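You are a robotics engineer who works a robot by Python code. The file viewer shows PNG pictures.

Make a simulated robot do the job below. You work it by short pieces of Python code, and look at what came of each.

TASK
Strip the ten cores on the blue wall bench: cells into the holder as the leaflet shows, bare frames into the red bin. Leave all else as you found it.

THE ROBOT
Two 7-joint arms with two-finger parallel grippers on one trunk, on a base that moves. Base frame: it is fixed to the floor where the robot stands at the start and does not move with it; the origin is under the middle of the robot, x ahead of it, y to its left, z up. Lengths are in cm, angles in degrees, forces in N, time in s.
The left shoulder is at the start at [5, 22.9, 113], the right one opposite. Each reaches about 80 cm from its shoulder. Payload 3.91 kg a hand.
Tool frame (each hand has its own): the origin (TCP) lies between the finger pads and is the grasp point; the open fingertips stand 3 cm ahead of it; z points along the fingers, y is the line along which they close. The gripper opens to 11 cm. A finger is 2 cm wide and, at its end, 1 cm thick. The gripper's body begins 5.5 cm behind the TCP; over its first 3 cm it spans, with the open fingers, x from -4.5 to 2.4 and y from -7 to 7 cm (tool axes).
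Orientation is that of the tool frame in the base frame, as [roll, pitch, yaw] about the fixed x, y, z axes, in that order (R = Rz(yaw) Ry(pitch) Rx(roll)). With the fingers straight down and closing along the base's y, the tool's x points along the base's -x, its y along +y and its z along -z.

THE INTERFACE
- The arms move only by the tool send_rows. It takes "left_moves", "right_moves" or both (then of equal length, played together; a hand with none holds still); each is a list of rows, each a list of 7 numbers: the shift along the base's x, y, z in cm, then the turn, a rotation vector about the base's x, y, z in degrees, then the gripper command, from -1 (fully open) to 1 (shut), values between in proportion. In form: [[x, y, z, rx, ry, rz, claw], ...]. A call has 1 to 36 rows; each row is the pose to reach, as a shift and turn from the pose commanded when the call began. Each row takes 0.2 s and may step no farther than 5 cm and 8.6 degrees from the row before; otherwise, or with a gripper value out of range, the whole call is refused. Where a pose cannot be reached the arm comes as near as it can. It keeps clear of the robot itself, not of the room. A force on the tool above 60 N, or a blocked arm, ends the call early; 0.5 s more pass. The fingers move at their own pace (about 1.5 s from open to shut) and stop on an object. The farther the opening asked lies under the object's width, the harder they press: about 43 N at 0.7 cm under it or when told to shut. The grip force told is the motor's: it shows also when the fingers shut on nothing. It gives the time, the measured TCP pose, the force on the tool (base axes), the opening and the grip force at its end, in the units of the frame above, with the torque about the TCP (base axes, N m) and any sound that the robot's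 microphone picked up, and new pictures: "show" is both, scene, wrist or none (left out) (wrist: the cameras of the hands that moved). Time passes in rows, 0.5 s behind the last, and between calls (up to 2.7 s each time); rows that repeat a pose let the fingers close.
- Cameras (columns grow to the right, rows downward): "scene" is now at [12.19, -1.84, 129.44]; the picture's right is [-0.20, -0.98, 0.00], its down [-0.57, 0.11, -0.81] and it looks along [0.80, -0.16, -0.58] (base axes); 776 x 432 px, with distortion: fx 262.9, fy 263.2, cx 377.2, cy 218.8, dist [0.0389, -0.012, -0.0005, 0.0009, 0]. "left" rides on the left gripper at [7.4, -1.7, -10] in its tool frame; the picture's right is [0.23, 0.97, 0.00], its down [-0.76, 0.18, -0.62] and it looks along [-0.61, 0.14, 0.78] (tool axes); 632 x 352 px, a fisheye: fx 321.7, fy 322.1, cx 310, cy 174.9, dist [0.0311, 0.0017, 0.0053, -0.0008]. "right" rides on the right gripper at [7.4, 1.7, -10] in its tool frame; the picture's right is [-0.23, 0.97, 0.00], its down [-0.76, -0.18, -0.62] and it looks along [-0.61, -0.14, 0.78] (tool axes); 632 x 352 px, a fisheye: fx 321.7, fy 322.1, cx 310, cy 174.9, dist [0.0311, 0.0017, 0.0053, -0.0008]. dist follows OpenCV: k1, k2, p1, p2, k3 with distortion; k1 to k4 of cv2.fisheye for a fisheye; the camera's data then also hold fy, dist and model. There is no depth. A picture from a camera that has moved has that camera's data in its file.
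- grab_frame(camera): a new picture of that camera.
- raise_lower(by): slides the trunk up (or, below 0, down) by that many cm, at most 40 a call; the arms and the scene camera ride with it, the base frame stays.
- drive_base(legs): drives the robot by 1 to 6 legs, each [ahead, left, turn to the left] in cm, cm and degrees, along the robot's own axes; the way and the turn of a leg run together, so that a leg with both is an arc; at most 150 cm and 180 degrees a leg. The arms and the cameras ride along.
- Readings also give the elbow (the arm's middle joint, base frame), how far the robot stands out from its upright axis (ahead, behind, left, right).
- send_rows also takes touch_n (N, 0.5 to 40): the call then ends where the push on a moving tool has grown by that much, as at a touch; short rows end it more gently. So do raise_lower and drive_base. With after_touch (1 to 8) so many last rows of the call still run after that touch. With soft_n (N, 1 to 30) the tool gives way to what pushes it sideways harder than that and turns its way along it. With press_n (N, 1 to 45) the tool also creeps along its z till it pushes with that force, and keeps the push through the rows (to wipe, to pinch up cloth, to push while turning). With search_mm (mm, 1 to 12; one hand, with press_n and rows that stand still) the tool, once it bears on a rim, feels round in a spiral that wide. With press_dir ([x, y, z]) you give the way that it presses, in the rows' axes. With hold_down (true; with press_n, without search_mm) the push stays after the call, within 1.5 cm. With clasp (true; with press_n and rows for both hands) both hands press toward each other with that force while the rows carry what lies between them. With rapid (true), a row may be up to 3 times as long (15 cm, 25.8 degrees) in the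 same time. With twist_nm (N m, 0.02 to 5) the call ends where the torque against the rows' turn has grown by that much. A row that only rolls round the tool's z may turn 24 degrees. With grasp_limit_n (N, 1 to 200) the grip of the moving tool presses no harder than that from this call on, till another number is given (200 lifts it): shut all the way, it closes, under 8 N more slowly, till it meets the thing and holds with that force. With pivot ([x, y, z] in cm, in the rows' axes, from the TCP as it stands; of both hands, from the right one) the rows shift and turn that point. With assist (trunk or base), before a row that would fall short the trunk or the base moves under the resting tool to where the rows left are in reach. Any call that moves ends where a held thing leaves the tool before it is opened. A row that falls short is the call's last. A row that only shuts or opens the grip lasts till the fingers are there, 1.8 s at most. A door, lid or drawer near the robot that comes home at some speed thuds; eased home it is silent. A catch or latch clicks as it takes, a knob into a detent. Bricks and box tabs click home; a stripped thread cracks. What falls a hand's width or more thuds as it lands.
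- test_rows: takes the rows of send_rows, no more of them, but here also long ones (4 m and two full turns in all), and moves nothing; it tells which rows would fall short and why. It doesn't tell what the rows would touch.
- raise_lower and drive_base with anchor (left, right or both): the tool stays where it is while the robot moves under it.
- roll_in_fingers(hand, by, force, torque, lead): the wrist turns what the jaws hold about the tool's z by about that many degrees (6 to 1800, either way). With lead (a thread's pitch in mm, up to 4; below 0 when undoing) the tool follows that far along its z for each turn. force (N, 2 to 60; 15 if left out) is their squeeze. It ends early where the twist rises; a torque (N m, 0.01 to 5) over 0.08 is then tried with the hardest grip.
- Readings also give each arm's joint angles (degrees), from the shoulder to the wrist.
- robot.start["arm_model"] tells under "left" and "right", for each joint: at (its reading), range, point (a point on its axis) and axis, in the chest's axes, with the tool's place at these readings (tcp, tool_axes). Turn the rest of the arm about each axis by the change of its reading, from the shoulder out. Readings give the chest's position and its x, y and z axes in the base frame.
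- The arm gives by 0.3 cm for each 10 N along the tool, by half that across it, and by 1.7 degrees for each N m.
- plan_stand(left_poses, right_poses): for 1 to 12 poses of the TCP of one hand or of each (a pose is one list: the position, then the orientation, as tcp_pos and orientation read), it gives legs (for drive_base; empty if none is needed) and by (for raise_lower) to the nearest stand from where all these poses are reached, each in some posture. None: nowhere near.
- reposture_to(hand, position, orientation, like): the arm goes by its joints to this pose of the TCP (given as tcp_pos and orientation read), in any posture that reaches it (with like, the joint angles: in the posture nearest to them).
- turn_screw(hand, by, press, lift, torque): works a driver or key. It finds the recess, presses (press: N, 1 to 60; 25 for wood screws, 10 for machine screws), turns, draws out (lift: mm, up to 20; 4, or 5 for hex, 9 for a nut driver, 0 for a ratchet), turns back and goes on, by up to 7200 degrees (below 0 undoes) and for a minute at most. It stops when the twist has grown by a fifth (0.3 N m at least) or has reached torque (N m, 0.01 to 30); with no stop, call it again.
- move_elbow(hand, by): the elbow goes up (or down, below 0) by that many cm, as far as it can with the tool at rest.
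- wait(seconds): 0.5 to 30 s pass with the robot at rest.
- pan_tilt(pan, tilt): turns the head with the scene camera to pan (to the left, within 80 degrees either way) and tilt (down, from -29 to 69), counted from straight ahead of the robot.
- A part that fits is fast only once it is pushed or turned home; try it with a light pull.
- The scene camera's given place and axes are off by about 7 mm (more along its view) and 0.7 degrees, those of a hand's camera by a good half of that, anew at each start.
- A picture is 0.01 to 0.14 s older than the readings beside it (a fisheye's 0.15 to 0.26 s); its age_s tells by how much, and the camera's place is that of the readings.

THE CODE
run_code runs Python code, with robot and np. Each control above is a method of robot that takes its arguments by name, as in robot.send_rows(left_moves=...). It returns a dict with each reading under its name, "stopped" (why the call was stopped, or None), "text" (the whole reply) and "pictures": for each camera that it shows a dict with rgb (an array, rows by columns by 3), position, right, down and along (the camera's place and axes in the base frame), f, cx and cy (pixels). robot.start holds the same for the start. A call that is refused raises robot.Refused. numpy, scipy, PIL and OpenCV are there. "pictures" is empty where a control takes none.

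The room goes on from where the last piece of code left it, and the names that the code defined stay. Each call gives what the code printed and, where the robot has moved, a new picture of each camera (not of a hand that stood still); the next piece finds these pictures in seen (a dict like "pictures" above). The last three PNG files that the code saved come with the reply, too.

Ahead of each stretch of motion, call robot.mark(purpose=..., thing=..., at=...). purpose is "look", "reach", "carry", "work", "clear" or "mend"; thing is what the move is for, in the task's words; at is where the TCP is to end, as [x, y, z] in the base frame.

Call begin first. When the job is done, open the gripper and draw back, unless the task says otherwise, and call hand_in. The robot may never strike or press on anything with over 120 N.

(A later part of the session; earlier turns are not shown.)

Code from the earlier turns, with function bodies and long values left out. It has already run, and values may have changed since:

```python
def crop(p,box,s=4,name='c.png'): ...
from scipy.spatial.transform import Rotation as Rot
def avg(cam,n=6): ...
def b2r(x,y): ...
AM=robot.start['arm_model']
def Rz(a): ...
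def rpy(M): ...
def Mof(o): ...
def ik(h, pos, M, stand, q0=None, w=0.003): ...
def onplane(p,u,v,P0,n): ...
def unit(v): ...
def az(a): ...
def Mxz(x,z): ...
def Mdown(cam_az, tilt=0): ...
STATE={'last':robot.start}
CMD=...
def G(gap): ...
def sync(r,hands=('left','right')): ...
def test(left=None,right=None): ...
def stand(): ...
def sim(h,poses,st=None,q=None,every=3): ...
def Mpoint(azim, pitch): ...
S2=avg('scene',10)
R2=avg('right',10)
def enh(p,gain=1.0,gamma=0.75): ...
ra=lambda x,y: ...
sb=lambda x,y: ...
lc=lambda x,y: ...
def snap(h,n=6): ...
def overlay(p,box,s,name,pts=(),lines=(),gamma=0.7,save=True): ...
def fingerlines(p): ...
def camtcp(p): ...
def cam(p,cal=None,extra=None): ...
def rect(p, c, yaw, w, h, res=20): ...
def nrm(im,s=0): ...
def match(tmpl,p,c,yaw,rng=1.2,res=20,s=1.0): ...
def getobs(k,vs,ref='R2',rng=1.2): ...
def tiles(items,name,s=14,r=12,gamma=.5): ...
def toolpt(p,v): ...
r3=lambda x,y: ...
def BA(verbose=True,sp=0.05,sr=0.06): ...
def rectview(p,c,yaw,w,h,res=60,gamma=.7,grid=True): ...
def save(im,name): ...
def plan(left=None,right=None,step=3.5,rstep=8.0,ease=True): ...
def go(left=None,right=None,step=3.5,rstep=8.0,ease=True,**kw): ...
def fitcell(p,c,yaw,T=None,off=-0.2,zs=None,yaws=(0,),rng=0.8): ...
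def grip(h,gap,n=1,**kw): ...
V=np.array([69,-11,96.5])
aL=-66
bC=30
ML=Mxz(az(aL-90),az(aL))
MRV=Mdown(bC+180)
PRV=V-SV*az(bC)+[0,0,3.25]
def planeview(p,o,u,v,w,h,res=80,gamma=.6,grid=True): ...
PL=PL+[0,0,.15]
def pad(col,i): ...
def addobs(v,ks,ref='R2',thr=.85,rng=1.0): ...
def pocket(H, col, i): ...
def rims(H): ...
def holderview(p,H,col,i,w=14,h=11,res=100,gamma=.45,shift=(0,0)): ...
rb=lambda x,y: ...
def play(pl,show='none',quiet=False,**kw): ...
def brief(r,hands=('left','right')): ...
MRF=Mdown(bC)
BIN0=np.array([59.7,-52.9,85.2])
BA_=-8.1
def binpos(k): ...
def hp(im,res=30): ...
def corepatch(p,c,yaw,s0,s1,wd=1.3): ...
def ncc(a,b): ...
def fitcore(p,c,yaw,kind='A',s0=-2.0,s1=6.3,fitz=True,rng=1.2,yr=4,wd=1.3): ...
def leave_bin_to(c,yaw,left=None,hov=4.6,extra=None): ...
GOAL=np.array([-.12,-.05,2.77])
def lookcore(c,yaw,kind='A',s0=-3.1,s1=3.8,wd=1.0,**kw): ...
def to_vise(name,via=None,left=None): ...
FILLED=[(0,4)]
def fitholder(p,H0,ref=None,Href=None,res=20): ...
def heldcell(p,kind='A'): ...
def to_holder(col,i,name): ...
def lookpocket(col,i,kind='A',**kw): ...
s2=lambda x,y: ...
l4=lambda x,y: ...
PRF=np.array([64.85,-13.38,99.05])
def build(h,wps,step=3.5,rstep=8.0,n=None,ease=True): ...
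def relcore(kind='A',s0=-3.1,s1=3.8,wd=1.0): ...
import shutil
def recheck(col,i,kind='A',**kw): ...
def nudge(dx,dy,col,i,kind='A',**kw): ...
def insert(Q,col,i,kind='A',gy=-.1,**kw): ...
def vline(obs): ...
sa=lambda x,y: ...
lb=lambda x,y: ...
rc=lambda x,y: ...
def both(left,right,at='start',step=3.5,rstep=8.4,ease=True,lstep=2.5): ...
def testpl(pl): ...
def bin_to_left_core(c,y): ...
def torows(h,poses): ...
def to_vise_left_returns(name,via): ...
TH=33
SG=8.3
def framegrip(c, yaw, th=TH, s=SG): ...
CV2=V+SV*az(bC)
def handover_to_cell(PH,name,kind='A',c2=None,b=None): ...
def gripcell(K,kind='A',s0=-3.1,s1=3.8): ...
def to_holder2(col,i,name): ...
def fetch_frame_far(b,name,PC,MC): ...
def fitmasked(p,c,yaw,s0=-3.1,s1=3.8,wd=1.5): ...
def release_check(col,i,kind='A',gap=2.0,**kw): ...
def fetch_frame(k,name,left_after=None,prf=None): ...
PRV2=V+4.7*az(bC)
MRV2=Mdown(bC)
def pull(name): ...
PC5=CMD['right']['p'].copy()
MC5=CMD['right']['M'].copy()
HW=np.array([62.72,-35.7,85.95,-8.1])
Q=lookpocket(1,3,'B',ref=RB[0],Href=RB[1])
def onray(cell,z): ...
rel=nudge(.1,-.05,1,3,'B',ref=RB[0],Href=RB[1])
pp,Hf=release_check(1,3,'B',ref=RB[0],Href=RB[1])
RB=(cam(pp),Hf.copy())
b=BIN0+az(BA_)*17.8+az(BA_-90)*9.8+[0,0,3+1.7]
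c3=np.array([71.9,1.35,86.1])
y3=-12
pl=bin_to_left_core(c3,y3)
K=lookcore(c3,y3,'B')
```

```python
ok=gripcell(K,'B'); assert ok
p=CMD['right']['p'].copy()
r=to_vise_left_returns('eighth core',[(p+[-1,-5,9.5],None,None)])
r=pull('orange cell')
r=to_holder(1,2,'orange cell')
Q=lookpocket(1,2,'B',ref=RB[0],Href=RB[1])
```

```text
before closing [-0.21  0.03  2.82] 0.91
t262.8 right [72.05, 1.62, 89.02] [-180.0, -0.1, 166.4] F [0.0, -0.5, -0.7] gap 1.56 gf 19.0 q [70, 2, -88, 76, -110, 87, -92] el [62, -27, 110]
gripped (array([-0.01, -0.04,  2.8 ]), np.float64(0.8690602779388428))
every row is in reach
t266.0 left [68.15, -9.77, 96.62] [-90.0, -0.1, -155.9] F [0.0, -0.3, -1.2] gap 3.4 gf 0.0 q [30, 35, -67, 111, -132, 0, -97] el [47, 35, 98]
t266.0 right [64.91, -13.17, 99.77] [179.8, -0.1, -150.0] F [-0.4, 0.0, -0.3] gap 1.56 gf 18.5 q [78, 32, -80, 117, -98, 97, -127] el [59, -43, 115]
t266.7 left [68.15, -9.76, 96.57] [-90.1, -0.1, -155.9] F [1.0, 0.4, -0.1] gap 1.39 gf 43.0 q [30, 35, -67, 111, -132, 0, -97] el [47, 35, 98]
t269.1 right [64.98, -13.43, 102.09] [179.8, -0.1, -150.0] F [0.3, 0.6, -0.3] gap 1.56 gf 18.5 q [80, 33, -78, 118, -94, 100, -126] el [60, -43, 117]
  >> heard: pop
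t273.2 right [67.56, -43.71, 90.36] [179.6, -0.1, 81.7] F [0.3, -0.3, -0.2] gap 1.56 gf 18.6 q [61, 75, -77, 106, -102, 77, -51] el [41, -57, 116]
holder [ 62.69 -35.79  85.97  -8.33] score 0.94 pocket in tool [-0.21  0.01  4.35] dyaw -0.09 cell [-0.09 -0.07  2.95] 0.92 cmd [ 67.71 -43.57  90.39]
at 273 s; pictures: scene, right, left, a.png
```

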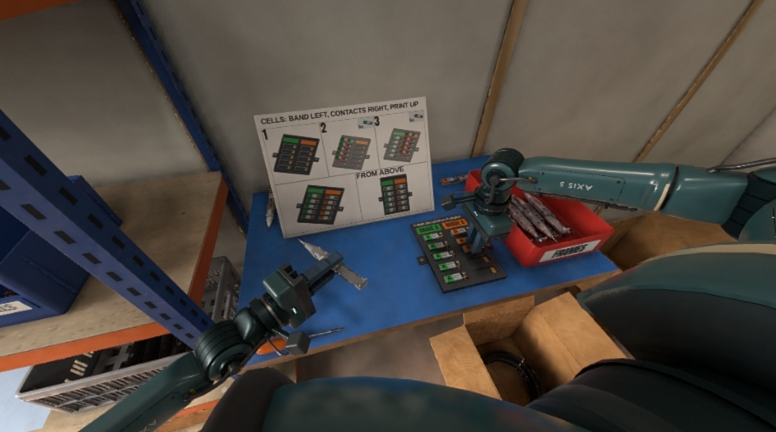

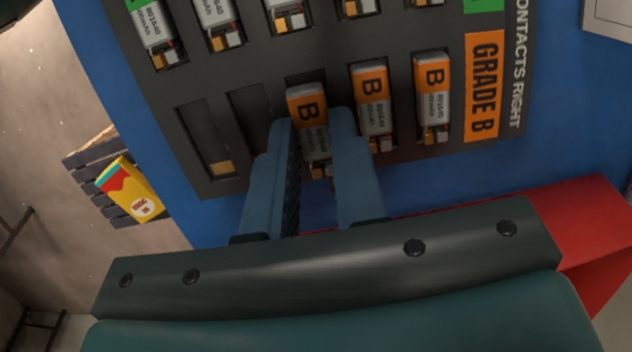

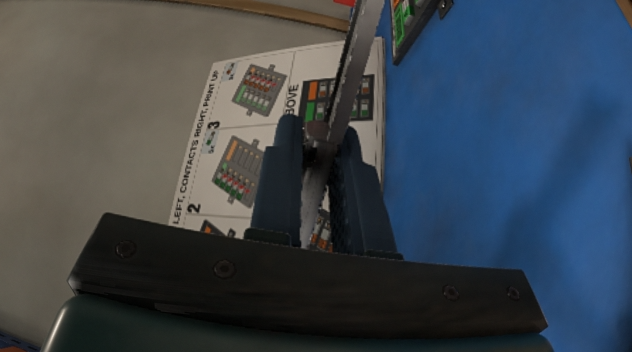

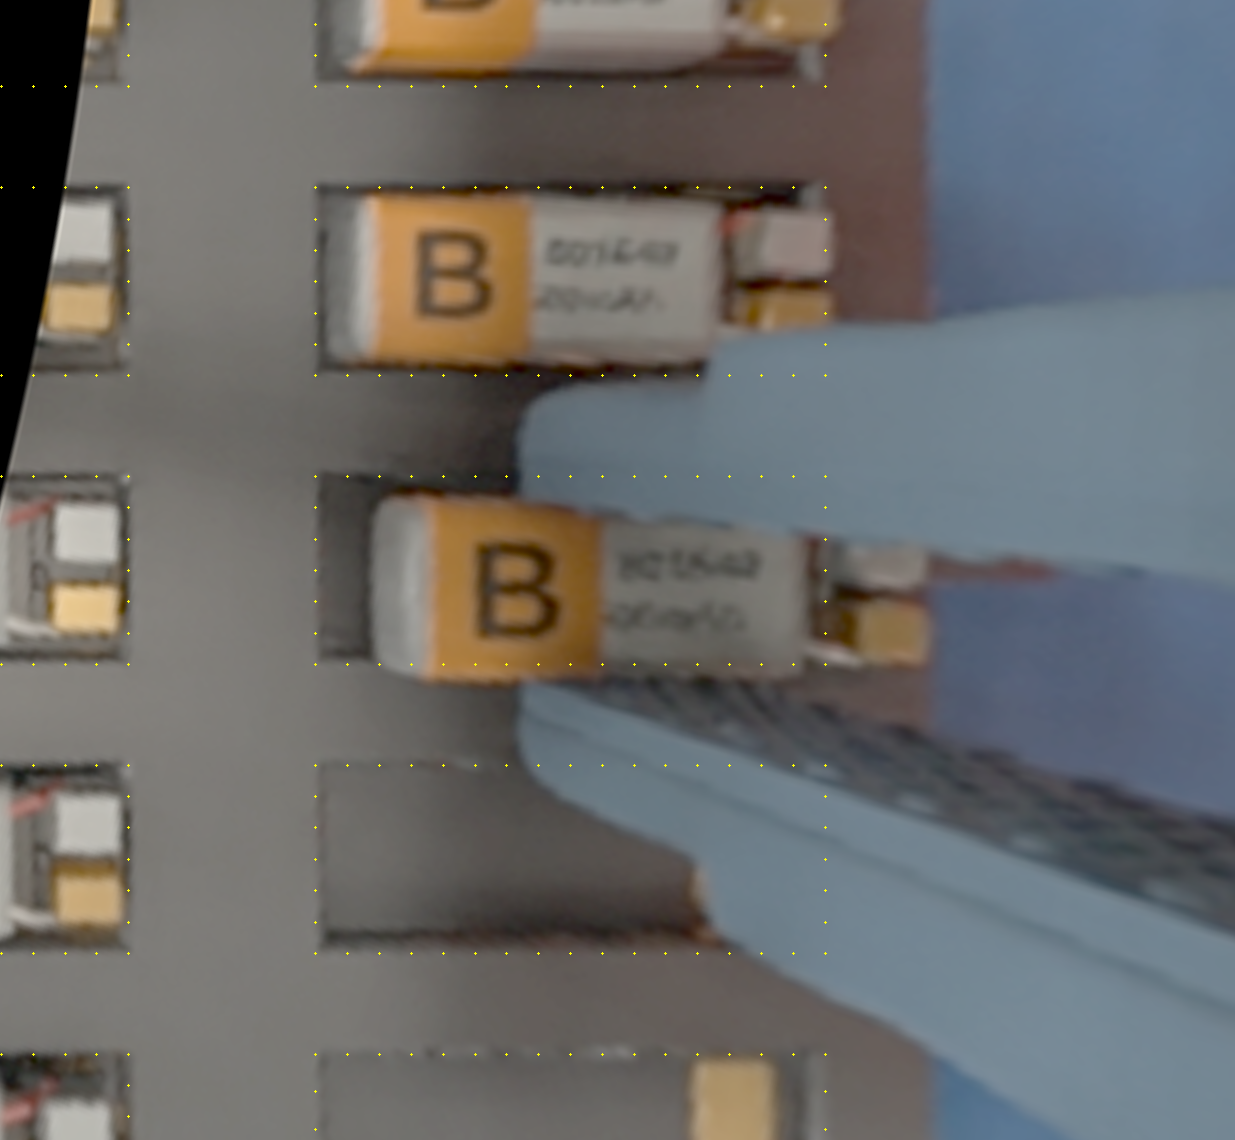

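```python
import inspect
Q['cell']=onray(Q['cell'],2.8); Q['cell'][0]-=.05
robot.mark(purpose='carry',thing='orange cell into its pocket',at=(CMD['right']['p']-[0,0,1.3]).tolist())
rel=insert(Q,1,2,'B',gy=-.05,ref=RB[0],Href=RB[1])
```

```text
shift [ 0.06 -0.01 -1.25] goal [-0.21 -0.05  3.1 ]
STOP: stopped in row 7 (right hand): the force on the tool changed by as much as was asked; the commanded pose now l
t275.1 right [67.81, -43.67, 89.24] [179.6, -0.1, 81.8] F [-0.2, -1.0, 0.0] gap 1.56 gf 18.6 q [60, 74, -78, 105, -102, 75, -51] el [42, -57, 116]
pocket in tool [-0.31 -0.14  3.17] score 0.93 cell (array([-0.14, -0.08,  3.04]), np.float64(0.9243302345275879))
at 275 s; pictures: scene, right, a.png
```

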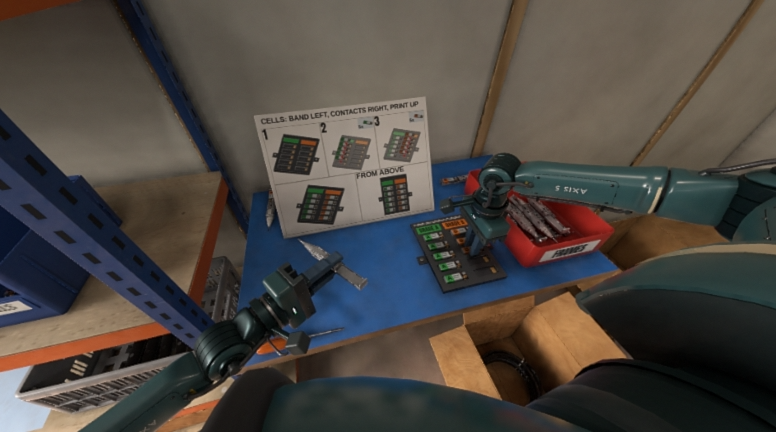

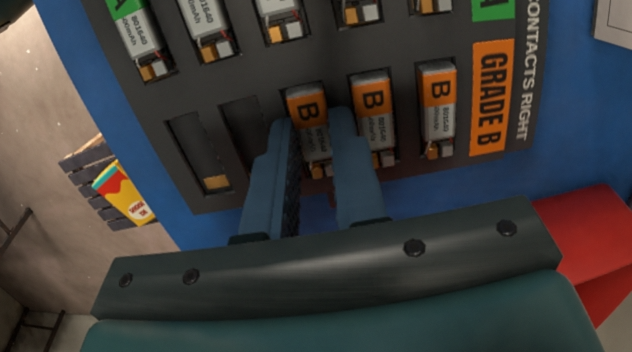

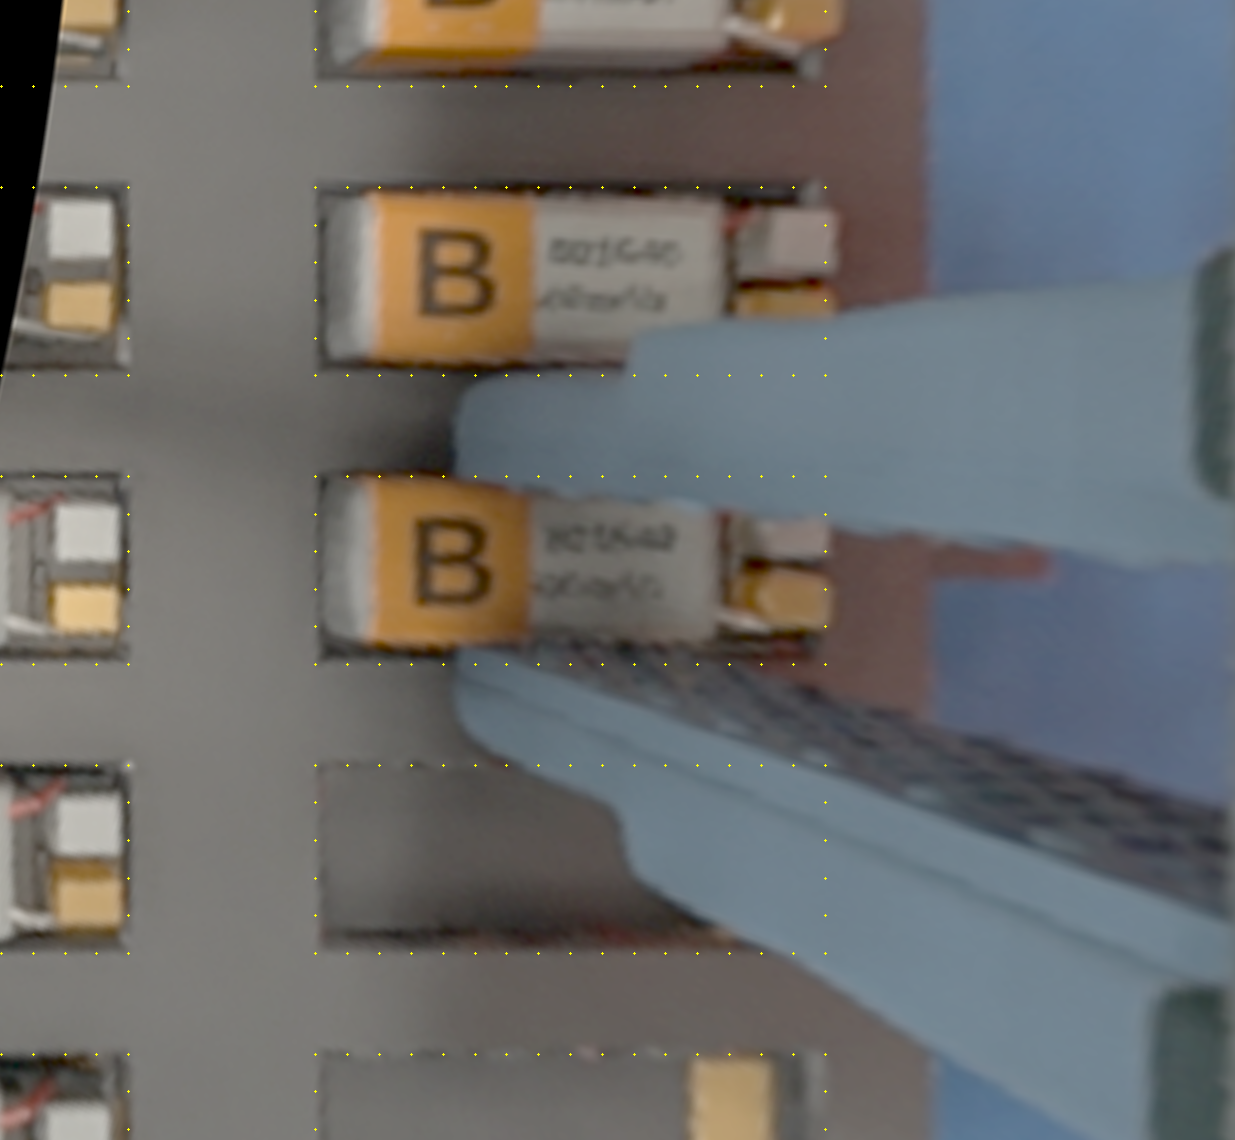

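```python
pp,Hf=release_check(1,2,'B',ref=RB[0],Href=RB[1])
```

```text
gap 1.95 275.6
at 276 s; pictures: scene, right, a.png
```

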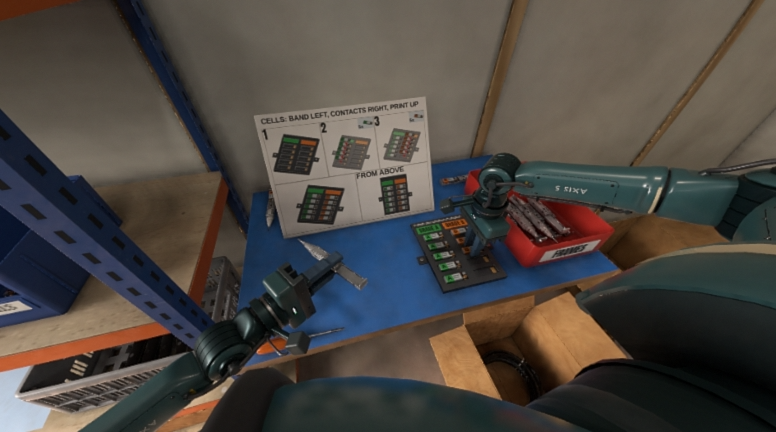

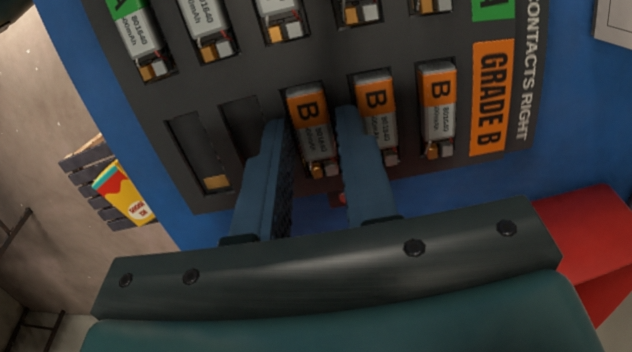

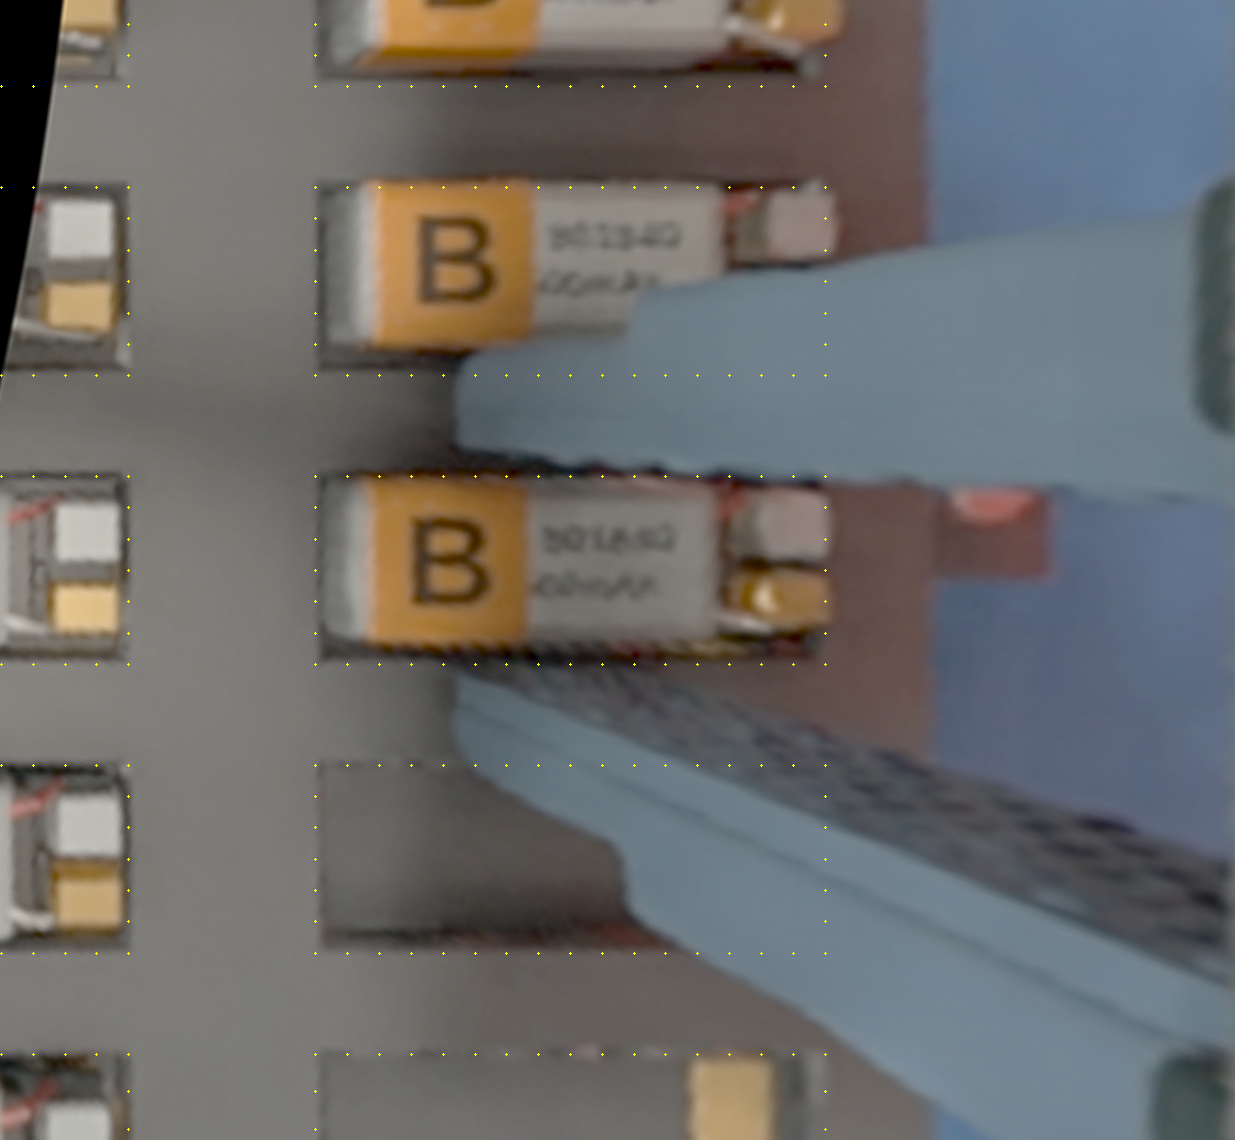

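```python
FILLED.append((1,2)); RB=(cam(pp),Hf.copy())
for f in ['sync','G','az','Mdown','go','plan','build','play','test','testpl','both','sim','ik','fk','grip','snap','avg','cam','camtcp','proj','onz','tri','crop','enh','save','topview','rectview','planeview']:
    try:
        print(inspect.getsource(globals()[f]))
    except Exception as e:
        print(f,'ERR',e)
```

```text
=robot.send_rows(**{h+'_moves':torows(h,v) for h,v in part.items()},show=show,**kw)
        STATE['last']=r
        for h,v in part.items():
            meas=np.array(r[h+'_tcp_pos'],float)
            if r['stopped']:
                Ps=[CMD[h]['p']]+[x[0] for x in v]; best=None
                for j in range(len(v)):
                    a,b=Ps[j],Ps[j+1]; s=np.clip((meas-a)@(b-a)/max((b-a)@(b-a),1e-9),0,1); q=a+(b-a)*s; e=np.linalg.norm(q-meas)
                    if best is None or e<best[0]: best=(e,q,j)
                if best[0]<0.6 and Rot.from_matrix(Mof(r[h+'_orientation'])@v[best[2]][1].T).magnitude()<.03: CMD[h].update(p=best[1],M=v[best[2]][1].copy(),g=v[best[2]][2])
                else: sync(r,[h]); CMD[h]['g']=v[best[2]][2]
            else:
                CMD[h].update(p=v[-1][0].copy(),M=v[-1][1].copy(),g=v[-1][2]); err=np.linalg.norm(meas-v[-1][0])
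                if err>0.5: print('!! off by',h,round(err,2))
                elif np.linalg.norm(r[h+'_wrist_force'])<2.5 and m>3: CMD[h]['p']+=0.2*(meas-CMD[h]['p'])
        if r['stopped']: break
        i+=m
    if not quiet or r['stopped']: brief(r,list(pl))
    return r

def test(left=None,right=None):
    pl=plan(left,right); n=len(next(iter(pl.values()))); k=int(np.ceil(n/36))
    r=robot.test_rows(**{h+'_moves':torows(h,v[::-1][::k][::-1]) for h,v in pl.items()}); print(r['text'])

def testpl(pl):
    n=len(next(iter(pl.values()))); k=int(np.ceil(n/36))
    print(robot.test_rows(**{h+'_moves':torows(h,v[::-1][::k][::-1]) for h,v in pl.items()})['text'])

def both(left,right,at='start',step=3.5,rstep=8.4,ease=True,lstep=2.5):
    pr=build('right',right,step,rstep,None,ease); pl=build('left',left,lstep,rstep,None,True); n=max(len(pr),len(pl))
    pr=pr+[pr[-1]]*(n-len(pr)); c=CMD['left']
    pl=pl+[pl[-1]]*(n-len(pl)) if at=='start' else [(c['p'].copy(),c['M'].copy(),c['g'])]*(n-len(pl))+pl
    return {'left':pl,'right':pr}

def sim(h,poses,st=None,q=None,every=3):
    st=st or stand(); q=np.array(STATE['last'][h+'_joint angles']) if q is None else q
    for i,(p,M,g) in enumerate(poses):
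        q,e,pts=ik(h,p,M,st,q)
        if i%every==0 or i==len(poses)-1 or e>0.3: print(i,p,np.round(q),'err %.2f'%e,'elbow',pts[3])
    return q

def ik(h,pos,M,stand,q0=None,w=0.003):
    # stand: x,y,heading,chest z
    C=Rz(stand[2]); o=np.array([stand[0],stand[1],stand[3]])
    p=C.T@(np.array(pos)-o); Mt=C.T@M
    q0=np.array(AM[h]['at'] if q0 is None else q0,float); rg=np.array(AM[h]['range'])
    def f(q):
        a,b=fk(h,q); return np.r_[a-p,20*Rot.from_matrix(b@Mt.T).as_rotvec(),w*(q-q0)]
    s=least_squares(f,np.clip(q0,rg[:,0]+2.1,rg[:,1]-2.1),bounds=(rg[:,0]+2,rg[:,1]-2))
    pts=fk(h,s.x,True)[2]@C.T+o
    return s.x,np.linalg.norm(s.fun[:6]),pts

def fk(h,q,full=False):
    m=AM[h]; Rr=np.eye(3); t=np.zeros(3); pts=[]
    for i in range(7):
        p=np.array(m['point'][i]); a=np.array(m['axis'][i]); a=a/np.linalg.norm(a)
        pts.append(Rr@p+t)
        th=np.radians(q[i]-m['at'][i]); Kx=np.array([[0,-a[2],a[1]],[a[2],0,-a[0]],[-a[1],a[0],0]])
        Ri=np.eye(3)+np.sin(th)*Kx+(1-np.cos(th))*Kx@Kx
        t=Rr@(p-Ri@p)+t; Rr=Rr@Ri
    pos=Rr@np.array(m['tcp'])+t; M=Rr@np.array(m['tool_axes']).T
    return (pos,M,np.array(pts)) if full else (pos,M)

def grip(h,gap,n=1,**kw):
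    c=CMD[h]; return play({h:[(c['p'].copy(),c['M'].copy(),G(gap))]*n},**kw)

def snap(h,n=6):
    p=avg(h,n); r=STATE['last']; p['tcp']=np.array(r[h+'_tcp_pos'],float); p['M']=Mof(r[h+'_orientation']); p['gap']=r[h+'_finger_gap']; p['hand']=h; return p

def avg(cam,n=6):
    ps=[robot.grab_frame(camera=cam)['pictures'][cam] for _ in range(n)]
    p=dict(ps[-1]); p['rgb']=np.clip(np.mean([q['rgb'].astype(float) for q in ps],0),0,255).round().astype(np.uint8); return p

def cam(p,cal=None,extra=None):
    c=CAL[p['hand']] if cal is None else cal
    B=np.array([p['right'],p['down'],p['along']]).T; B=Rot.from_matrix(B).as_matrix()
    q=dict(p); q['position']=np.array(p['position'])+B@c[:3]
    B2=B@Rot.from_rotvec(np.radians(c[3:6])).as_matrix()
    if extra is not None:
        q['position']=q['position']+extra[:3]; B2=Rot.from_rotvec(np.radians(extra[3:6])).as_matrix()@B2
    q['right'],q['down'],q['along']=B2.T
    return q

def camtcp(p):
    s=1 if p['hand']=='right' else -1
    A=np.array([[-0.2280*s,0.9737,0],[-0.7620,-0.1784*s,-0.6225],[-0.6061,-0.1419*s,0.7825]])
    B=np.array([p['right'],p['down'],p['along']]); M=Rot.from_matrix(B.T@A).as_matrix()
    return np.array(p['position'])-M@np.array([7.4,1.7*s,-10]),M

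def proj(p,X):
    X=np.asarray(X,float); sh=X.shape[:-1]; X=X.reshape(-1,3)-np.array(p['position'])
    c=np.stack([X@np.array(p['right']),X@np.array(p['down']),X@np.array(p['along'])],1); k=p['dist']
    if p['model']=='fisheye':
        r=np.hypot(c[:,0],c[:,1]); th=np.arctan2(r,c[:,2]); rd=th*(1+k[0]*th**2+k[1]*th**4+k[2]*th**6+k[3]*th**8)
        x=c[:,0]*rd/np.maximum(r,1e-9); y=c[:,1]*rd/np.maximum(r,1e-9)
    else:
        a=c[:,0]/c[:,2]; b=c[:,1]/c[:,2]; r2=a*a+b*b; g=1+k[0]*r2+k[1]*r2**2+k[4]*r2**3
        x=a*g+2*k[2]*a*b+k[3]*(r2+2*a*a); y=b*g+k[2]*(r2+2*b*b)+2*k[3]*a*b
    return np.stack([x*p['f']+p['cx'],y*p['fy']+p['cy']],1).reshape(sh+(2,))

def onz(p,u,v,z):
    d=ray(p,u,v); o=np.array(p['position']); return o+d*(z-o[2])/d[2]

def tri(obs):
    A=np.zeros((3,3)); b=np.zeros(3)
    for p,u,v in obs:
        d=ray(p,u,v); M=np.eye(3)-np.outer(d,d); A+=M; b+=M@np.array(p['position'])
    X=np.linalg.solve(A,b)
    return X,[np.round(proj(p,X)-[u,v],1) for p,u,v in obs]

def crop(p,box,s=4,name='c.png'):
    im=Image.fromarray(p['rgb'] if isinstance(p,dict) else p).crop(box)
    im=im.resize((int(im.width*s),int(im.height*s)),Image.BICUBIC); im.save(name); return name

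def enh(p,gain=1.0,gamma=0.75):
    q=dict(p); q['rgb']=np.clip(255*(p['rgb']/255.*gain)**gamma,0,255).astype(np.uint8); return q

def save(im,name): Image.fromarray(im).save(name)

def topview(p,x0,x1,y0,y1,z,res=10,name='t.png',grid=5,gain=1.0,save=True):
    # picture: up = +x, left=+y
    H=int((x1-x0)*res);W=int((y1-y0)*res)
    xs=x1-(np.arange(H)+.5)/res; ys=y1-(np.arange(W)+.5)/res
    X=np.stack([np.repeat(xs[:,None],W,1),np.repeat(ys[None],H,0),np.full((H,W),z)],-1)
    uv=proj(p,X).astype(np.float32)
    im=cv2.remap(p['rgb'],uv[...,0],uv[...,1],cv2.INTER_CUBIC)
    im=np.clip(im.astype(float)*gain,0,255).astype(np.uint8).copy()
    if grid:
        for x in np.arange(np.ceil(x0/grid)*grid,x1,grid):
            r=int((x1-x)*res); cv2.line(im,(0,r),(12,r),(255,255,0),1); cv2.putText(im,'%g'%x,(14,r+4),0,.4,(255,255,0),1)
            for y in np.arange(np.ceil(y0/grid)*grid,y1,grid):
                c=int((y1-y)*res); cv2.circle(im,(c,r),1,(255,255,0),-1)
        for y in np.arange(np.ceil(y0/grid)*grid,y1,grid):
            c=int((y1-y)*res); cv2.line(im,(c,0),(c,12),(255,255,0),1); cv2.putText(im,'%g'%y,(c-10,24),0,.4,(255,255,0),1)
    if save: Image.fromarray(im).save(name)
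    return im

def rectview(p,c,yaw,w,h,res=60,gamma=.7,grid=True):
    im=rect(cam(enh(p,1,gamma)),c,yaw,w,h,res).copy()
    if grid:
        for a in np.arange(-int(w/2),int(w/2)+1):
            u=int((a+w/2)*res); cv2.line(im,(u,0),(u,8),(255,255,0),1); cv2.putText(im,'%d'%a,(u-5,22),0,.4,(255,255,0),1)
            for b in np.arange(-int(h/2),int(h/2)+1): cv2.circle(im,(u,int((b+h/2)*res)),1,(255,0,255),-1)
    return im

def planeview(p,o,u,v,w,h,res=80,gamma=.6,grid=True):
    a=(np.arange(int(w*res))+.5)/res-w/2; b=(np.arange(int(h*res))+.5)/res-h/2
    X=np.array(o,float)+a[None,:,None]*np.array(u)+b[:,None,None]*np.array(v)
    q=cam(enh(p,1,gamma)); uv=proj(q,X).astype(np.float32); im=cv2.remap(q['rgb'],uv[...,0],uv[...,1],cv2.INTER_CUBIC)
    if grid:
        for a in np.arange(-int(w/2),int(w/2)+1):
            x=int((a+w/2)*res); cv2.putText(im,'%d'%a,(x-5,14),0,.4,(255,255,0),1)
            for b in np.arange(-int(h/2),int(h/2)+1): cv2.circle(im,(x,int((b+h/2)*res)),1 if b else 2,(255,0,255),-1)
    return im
at 276 s; pictures: none, as the robot has not moved
```

```python
for n in ['V','aL','bC','PL','PRV','PRV2','CV2','PRF','LPARK']:
    print(n,globals().get(n))
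print(rpy(ML),rpy(MRV),rpy(MRV2),rpy(MRF)); print(STATE)
```

```text
V [ 69.  -11.   96.5]
aL -66
bC 30
PL [68.43 -9.72 96.65]
PRV [ 64.93 -13.35  99.75]
PRV2 [73.07 -8.65 99.72]
CV2 [73.07 -8.65 97.2 ]
PRF [ 64.85 -13.38  99.05]
LPARK [57.93 -8.22 94.65]
[ -90.    0. -156.] [-180.    0. -150.] [180.   0.  30.] [180.   0.  30.]
{'last': {'stopped': None, 'text': "time_s: 275.6\nleft_tcp_pos: [68.14, -9.76, 96.61]\nleft_orientation: [-90.0, -0.1, -155.9]\nleft_wrist_force: [0.5, 0.7, 1.0]\nleft_mean force: [0.31, 0.12, 0.06]\nleft_wrist_torque: [0.01, -0.03, -0.02]\nleft_finger_gap: 1.39\nleft_gripper_force: 43.1\nleft_joint angles: [29.9, 34.8, -67.6, 110.5, -132.0, 0.0, -97.4]\nleft_elbow: [47.04, 34.58, 98.27]\nright_tcp_pos: [67.81, -43.68, 89.24]\nright_orientation: [179.6, -0.1, 81.8]\nright_wrist_force: [-0.4, -0.5, -0.6]\nright_mean force: [-0.17, -0.11, -0.04]\nright_wrist_torque: [0.0, 0.01, 0.0]\nright_finger_gap: 1.95\nright_gripper_force: 0.1\nright_joint angles: [59.8, 74.4, -77.8, 104.8, -102.4, 75.3, -51.0]\nright_elbow: [41.84, -56.81, 115.85]\nright joints allow a turn about the tool's z of: [220.0, -120.0]\ntrunk travel left (down, up): [-42.9, 7.4]\nrobot x, y, heading: [27.75, -4.71, -0.4]\nstands out: [45.8, 29.5, 45.8, 58.5]\nchest position: [27.94, -4.43, 120.88]\nchest axes: [[1.0, -0.0045, 0.0], [0.0045, 1.0, 0.0], [0.0, 0.0, 1.0]]\nhead pan, tilt: [-22.0, 44.1]", 'time_s': 275.6, 'left_tcp_pos': [68.14, -9.76, 96.61], 'left_orientation': [-90.0, -0.1, -155.9], 'left_wrist_force': [0.5, 0.7, 1.0], 'left_mean force': [0.31, 0.12, 0.06], 'left_wrist_torque': [0.01, -0.03, -0.02], 'left_finger_gap': 1.39, 'left_gripper_force': 43.1, 'left_joint angles': [29.9, 34.8, -67.6, 110.5, -132.0, 0.0, -97.4], 'left_elbow': [47.04, 34.58, 98.27], 'right_tcp_pos':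 [67.81, -43.68, 89.24], 'right_orientation': [179.6, -0.1, 81.8], 'right_wrist_force': [-0.4, -0.5, -0.6], 'right_mean force': [-0.17, -0.11, -0.04], 'right_wrist_torque': [0.0, 0.01, 0.0], 'right_finger_gap': 1.95, 'right_gripper_force': 0.1, 'right_joint angles': [59.8, 74.4, -77.8, 104.8, -102.4, 75.3, -51.0], 'right_elbow': [41.84, -56.81, 115.85], "right joints allow a turn about the tool's z of": [220.0, -120.0], 'trunk travel left (down, up)': [-42.9, 7.4], 'robot x, y, heading': [27.75, -4.71, -0.4], 'stands out': [45.8, 29.5, 45.8, 58.5], 'chest position': [27.94, -4.43, 120.88], 'chest axes': [[1.0, -0.0045, 0.0], [0.0045, 1.0, 0.0], [0.0, 0.0, 1.0]], 'head pan, tilt': [-22.0, 44.1], 'pictures': {}}}
at 276 s; pictures: none, as the robot has not moved
```

```python
S=avg('scene',10); S['hand']='scene'
crop(enh(S),(420,140,640,290),5,'a.png')
crop(enh(S),(230,160,350,270),8,'b.png')
print(S['position'])
```

```text
[ 39.08  -7.83 135.98]
at 276 s; pictures: a.png, b.png
```

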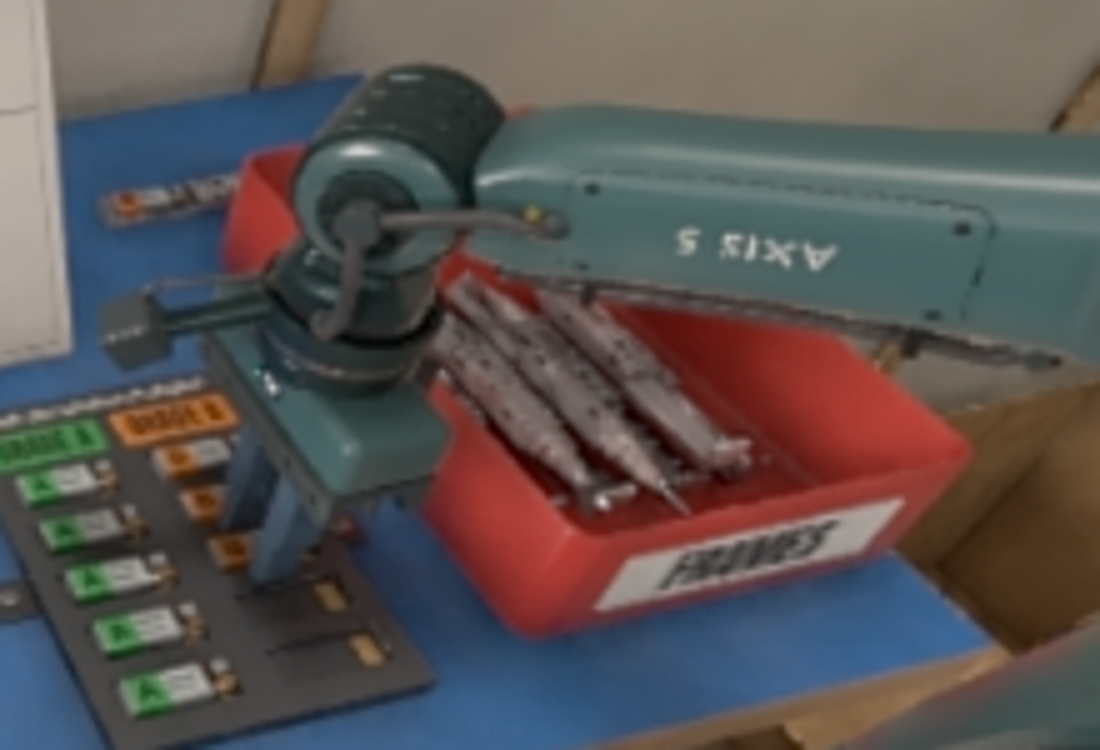

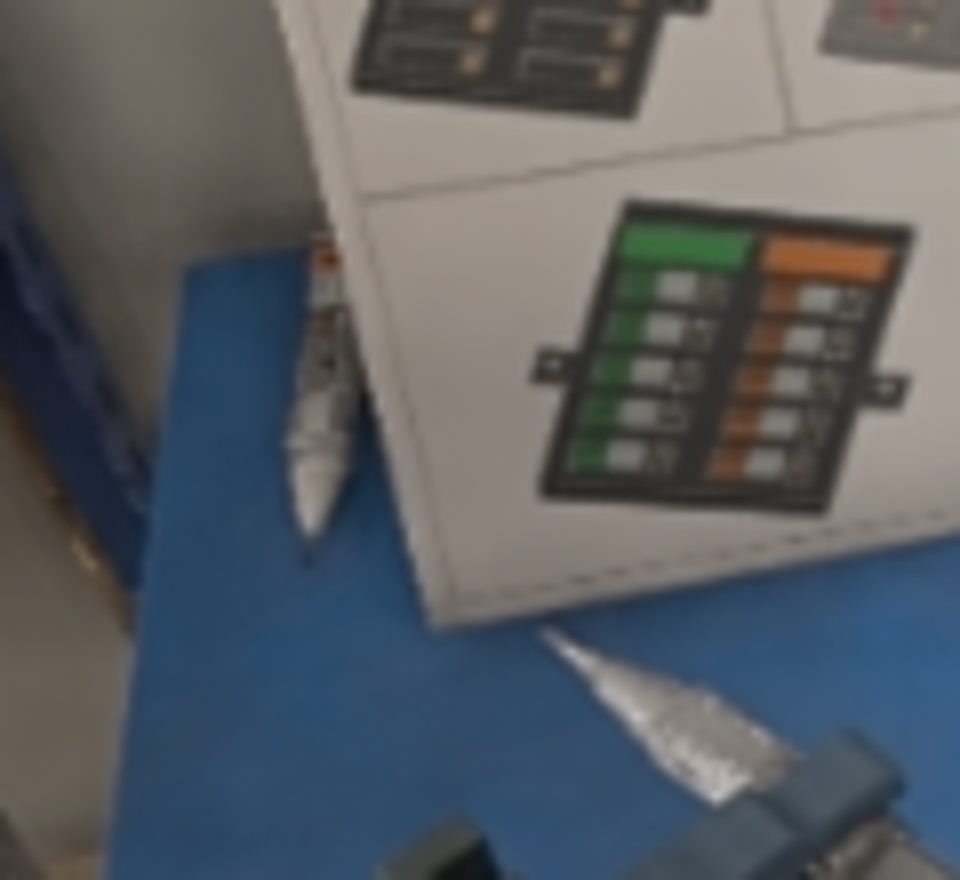

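```python
print(AM['right']['range']); print(AM['left']['range']); print(np.array(AM['right']['point'])); print(AM['right']['tcp'], TH, SG, GOAL)
def Rax(a,deg): return Rot.from_rotvec(np.array(a,float)/np.linalg.norm(a)*np.radians(deg)).as_matrix()
C10=np.array([94.1,-55,86.1]); Y10=-100
C1=np.array([94,.7,86.1])+az(-8)*14.6; Y1=172
q0=np.array(STATE['last']['right_joint angles']); ql0=np.array(STATE['last']['left_joint angles'])
def ev(st):
    out=[]
    for nm,(p,M) in dict(c10=(C10+[0,0,2.55],Mdown(Y10+180)),c10h=(C10+[0,-3,11],Mdown(Y10+180)),p11=(pocket(HW,1,1)+[0,0,3.1],Mdown(82)),p10=(pocket(HW,1,0)+[0,0,3.1],Mdown(82)),bin=(binpos(8),Mdown(BA_)),c1=framegrip(C1,Y1,52,9),vn=(PRV,MRV),vf=(PRV2,MRV2)).items():
        q,e,pts=ik('right',p,M,st,q0); out.append('%s e%.1f %s el%s'%(nm,e,np.round(q).astype(int),np.round(pts[3]).astype(int)))
    q,e,pts=ik('left',PL,ML,st,ql0); out.append('PL e%.1f %s el%s'%(e,np.round(q).astype(int),np.round(pts[3]).astype(int)))
    print(st); print('\n'.join(out))
for st in [(36,-4.7,10,120.5),(38,-4.7,5,120.5),(39,-4.7,0,118),(34,-4.7,20,120.5)]: ev(st)
```

```text
[[-66.0, 170.0], [-23.0, 147.0], [-147.0, 147.0], [2.0, 144.0], [-164.0, 164.0], [-115.0, 115.0], [-172.0, 172.0]]
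[[-66.0, 170.0], [-23.0, 147.0], [-147.0, 147.0], [2.0, 144.0], [-164.0, 164.0], [-115.0, 115.0], [-172.0, 172.0]]
[[  5.   -16.46   0.  ]
 [  5.   -22.9    0.  ]
 [ 10.27 -30.45  -1.31]
 [ 24.13 -47.12  -3.53]
 [ 28.89 -39.73   0.81]
 [ 35.13 -22.35   9.48]
 [ 35.13 -22.35   3.98]]
[35.13, -22.35, -9.52] 33 8.3 [-0.12 -0.05  2.77]
(36, -4.7, 10, 120.5)
c10 e0.0 [ 66  59 -73  42 -95  78 -88] el[ 65 -49 114]
c10h e0.0 [ 76  62 -73  40 -98  88 -92] el[ 65 -50 117]
p11 e0.0 [  55  108  -91  131 -107   57  -44] el[ 44 -57 125]
p10 e0.0 [  54  112  -95  136 -110   54  -42] el[ 42 -57 126]
bin e0.0 [ 62 113 -95  92 -79  59  -7] el[ 41 -57 125]
c1 e0.0 [  68   10  -98   72 -162   75  100] el[ 74 -25 109]
vn e0.0 [  77   45  -82  141  -96   96 -105] el[ 71 -43 116]
vf e0.0 [ 74  36 -76 121 -99 100  63] el[ 73 -38 114]
PL e0.0 [  26   30  -72  117 -136    5 -101] el[47 34 96]
(38, -4.7, 5, 120.5)
c10 e0.0 [ 68  55 -74  45 -97  79 -86] el[ 65 -50 114]
c10h e0.0 [ 77  58 -74  43 -99  89 -90] el[ 65 -51 117]
p11 e0.0 [  54  103  -89  132 -108   60  -43] el[ 43 -58 124]
p10 e0.0 [  54  108  -92  137 -112   57  -42] el[ 42 -58 125]
bin e0.0 [ 61 109 -91  94 -81  61  -5] el[ 40 -58 125]
c1 e0.0 [  68    4 -100   70 -162   75  100] el[ 74 -25 109]
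vn e0.0 [  78   38  -83  141  -96   97 -104] el[ 71 -43 116]
vf e0.0 [  74   29  -77  121 -100  101   64] el[ 73 -38 113]
PL e0.0 [  14   33  -64  123 -142    8 -102] el[47 34 94]
(39, -4.7, 0, 118)
c10 e0.0 [ 72  49 -75  44 -99  82 -86] el[ 65 -50 112]
c10h e0.0 [  82   51  -75   40 -100   92  -91] el[ 65 -50 116]
p11 e0.0 [  57   99  -83  133 -105   68  -45] el[ 42 -59 120]
p10 e0.0 [  56  104  -86  138 -107   65  -44] el[ 39 -58 121]
bin e0.0 [ 62 105 -84  95 -84  68  -3] el[ 39 -58 121]
c1 e0.0 [  69   -1  -97   70 -162   76   96] el[ 73 -25 106]
vn e0.0 [  81   32  -81  139  -91   99 -104] el[ 71 -42 114]
vf e0.0 [ 80  24 -78 118 -95 101  63] el[ 73 -38 113]
PL e0.0 [   4   33  -54  131 -148   14  -99] el[47 34 91]
(34, -4.7, 20, 120.5)
c10 e0.0 [ 59  72 -72  45 -88  75 -89] el[ 66 -48 115]
c10h e0.0 [ 70  75 -70  42 -94  87 -94] el[ 65 -49 118]
p11 e0.0 [  56  120 -100  131 -105   49  -47] el[ 45 -55 128]
p10 e0.0 [  55  124 -104  135 -109   47  -46] el[ 43 -54 129]
bin e0.0 [  68  123 -105   89  -75   57  -12] el[ 42 -55 126]
c1 e0.0 [  68   23  -96   79 -162   77  103] el[ 75 -25 109]
vn e1.5 [  75   57  -79  142  -93   96 -106] el[ 72 -42 116]
vf e0.0 [ 72  50 -74 127 -98  99  65] el[ 74 -38 114]
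PL e0.0 [  45   21  -89  106 -131   -3  -94] el[47 34 99]
at 276 s; pictures: none, as the robot has not moved
```

```python
ST=(37.0,-4.1,7.6,120.5); dV=np.array([6.5,-5.5,0])
def segd(a,b,c):
    a,b,c=[np.array(x,float)[:2] for x in(a,b,c)]; s=np.clip((c-a)@(b-a)/((b-a)@(b-a)),0,1); return np.linalg.norm(a+(b-a)*s-c)
def show(h,nm,p,M,st,q0):
    q,e,pts=ik(h,p,M,st,q0); print(nm,'e%.1f'%e,np.round(q).astype(int),'el',np.round(pts[3]).astype(int),'wr',np.round(pts[5]).astype(int),'post %.1f'%min(segd(pts[3],pts[5],[70,14.1]),segd(pts[1],pts[3],[70,14.1]))); return q
show('right','c10',C10+[0,0,2.55],Mdown(80),ST,q0)
show('right','vn',PRV+dV,MRV,ST,q0); show('right','vf',PRV2+dV,MRV2,ST,q0); show('right','prf',PRF+dV,MRF,ST,q0)
show('right','p10',pocket(HW,1,0)+[0,0,3.1],Mdown(82),ST,q0)
show('left','PL',PL+dV,ML,ST,ql0)
for th in (45,50,55): show('right','c1 %d'%th,*framegrip(C1,Y1,th,9),ST,q0)
# pitched hand-over
for pit in (30,40,50):
    Rp=Rax(az(bC+90),pit); P_,M_=framegrip(CV2+dV-[0,0,.2],bC+180,50,9); Vn=V+dV
    show('right','ho %d'%pit,Vn+Rp@(P_-Vn),Rp@M_,ST,q0); show('left','  l',Vn+Rp@(PL+dV-Vn),Rp@ML,ST,ql0)
r=robot.plan_stand(right_poses=[list(C10+[0,0,2.55])+list(rpy(Mdown(80))),list(framegrip(C1,Y1,50,9)[0])+list(rpy(framegrip(C1,Y1,50,9)[1])),list(pocket(HW,1,0)+[0,0,3.1])+list(rpy(Mdown(82)))],left_poses=[list(PL+dV)+list(rpy(ML))]); print(r['text'])
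b0=np.array([27.75,-4.71,0]); Rd=Rz(8); LPRE=b0+Rd.T@(PL+dV-[ST[0],ST[1],0]); MPRE=Rd.T@ML; print(LPRE)
show('left','pre',LPRE,MPRE,stand(),ql0); test(left=[(LPRE,MPRE,None)])
```

```text
c10 e0.0 [ 67  57 -74  42 -96  79 -89] el [ 65 -49 114] wr [ 94 -55 108] post 47.4
vn e0.0 [  76   57  -78  134  -96   95 -126] el [ 66 -48 116] wr [ 71 -19 119] post 33.0
vf e0.0 [ 74  43 -75 114 -99  99  46] el [ 71 -43 115] wr [ 80 -14 119] post 29.8
prf e0.0 [ 70  56 -74 134 -98  97  53] el [ 66 -48 115] wr [ 71 -19 118] post 33.0
p10 e0.0 [  54  111  -94  136 -110   55  -44] el [ 42 -57 126] wr [ 62 -43 108] post 47.4
PL e0.0 [  30   18  -71  104 -136    7 -100] el [53 29 95] wr [67  2 97] post 8.0
c1 45 e0.0 [  62    9  -85   71 -162   76   87] el [ 73 -25 106] wr [ 84   2 101] post 18.6
c1 50 e0.0 [  66    9  -95   72 -162   75   97] el [ 73 -25 108] wr [ 83   2 100] post 17.5
c1 55 e0.0 [  71    7 -105   72 -162   75  106] el [ 74 -24 110] wr [82  2 98] post 16.5
ho 30 e1.8 [  68   64  -69  142 -107   87   53] el [ 63 -51 116] wr [ 68 -22 120] post 35.9
  l e0.0 [  29   17  -71  102 -121    3  -87] el [53 29 94] wr [67  2 96] post 8.3
ho 40 e0.0 [  72   59  -69  139 -101   95   54] el [ 65 -49 116] wr [ 69 -20 121] post 34.2
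  l e0.0 [  28   17  -71  102 -116    2  -82] el [53 28 94] wr [67  2 95] post 8.5
ho 50 e0.0 [ 78  53 -74 130 -91  99  53] el [ 68 -47 117] wr [ 73 -18 122] post 32.1
  l e0.0 [  27   17  -70  102 -112    1  -77] el [52 28 94] wr [67  2 95] post 8.8
legs: [[7.5, 0.0, 0.0], [0.0, 0.0, 30.0]]
by: -10.0
[ 63.76 -21.    96.65]
pre e0.0 [  30   17  -71  103 -136    7 -100] el [49 26 95] wr [59 -3 97] post 16.4
every row is in reach
at 276 s; pictures: scene
```

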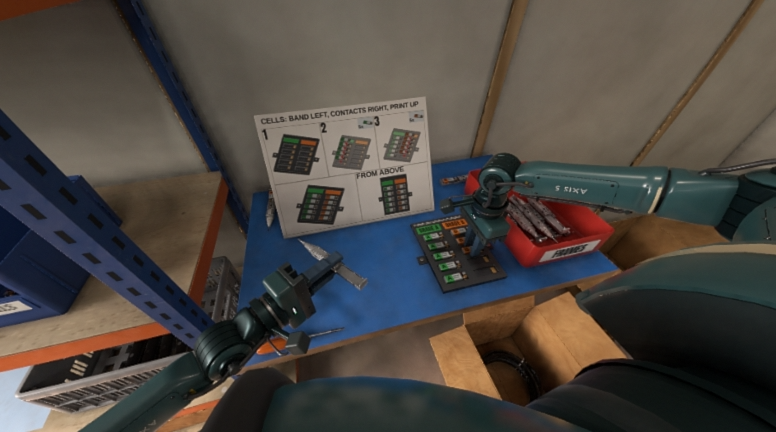

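```python
Vn=np.array([76,-17,96.5]); R8=Rz(8)
NEW={k:Vn+R8@(globals()[k]-V) for k in['PL','PRV','PRV2','CV2','PRF']}; NEW.update({k:R8@globals()[k] for k in['ML','MRV','MRV2','MRF']}); NEW.update(V=Vn,aL=aL+8,bC=bC+8)
show('left','PLnew',NEW['PL'],NEW['ML'],ST,ql0); show('right','vf',NEW['PRV2'],NEW['MRV2'],ST,q0)
LPRE=b0+Rd.T@(NEW['PL']-[ST[0],ST[1],0]); MPRE=Rd.T@NEW['ML']; print(LPRE,rpy(MPRE))
b=BIN0+az(BA_)*7.5+az(BA_-90)*11.7+[0,0,6]
r=fetch_frame(b,'eighth core',left_after=[(LPRE,MPRE,None)])
```

```text
PLnew e0.0 [  16   10  -59  105 -150   14 -100] el [48 24 91] wr [65  0 97] post 12.0
vf e0.0 [ 75  43 -75 114 -99  98  38] el [ 71 -43 115] wr [ 80 -14 119] post 29.8
[ 64.01 -21.63  96.65] [ -90.    0. -156.]
t280.0 right [64.93, -13.34, 99.16] [179.9, -0.3, 30.1] F [-1.1, 2.8, -0.2] gap 1.96 gf 19.9 q [76, 33, -80, 118, -100, 97, 53] el [59, -42, 115]
t286.3 right [65.43, -65.43, 90.59] [179.6, -0.1, -8.1] F [-0.1, 0.1, 0.6] gap 1.96 gf 19.6 q [58, 84, -75, 74, -89, 73, -2] el [38, -58, 119]
at 286 s; pictures: scene, right, left
```

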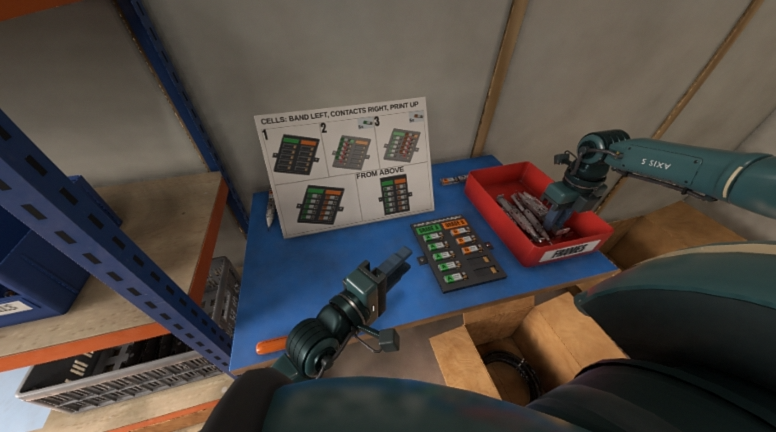

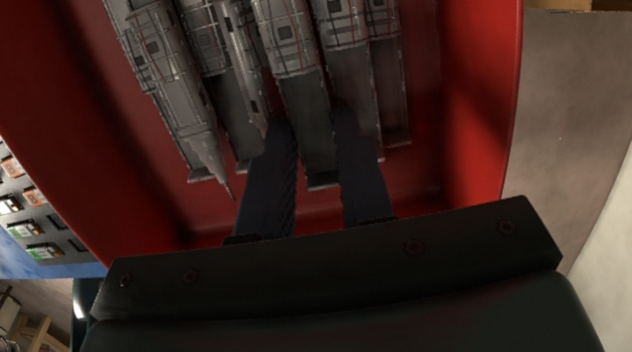

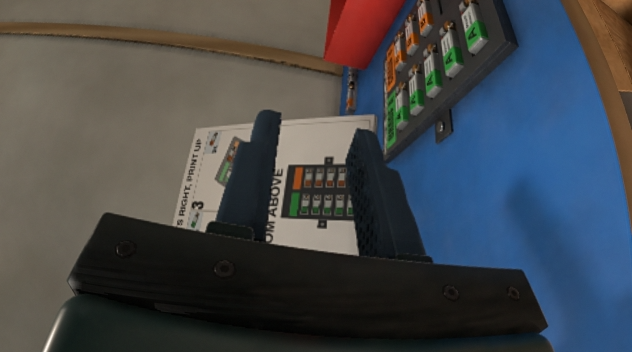

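```python
p=CMD['right']['p'].copy()
r=go(right=[(p-[0,0,1.3],None,None)],step=.45,ease=False,touch_n=3)
p=CMD['right']['p'].copy()
robot.mark(purpose='clear',thing='bare frame in the red bin',at=[p[0],p[1],98])
grip('right',2.8,1,quiet=True)
r=go(right=[(np.r_[p[:2],98.],None,None)])
```

```text
STOP: stopped in row 4 (right hand): the force on the tool changed by as much as was asked; the commanded pose now l
t287.6 right [65.57, -65.41, 90.2] [179.6, -0.1, -8.1] F [0.2, 0.3, 1.0] gap 1.96 gf 20.0 q [58, 83, -76, 73, -89, 72, -2] el [38, -58, 118]
t289.4 right [65.57, -65.44, 98.2] [179.6, -0.2, -8.1] F [0.0, 0.0, -1.7] gap 2.82 gf 0.1 q [64, 86, -69, 77, -91, 85, -2] el [36, -58, 120]
at 289 s; pictures: scene, right
```

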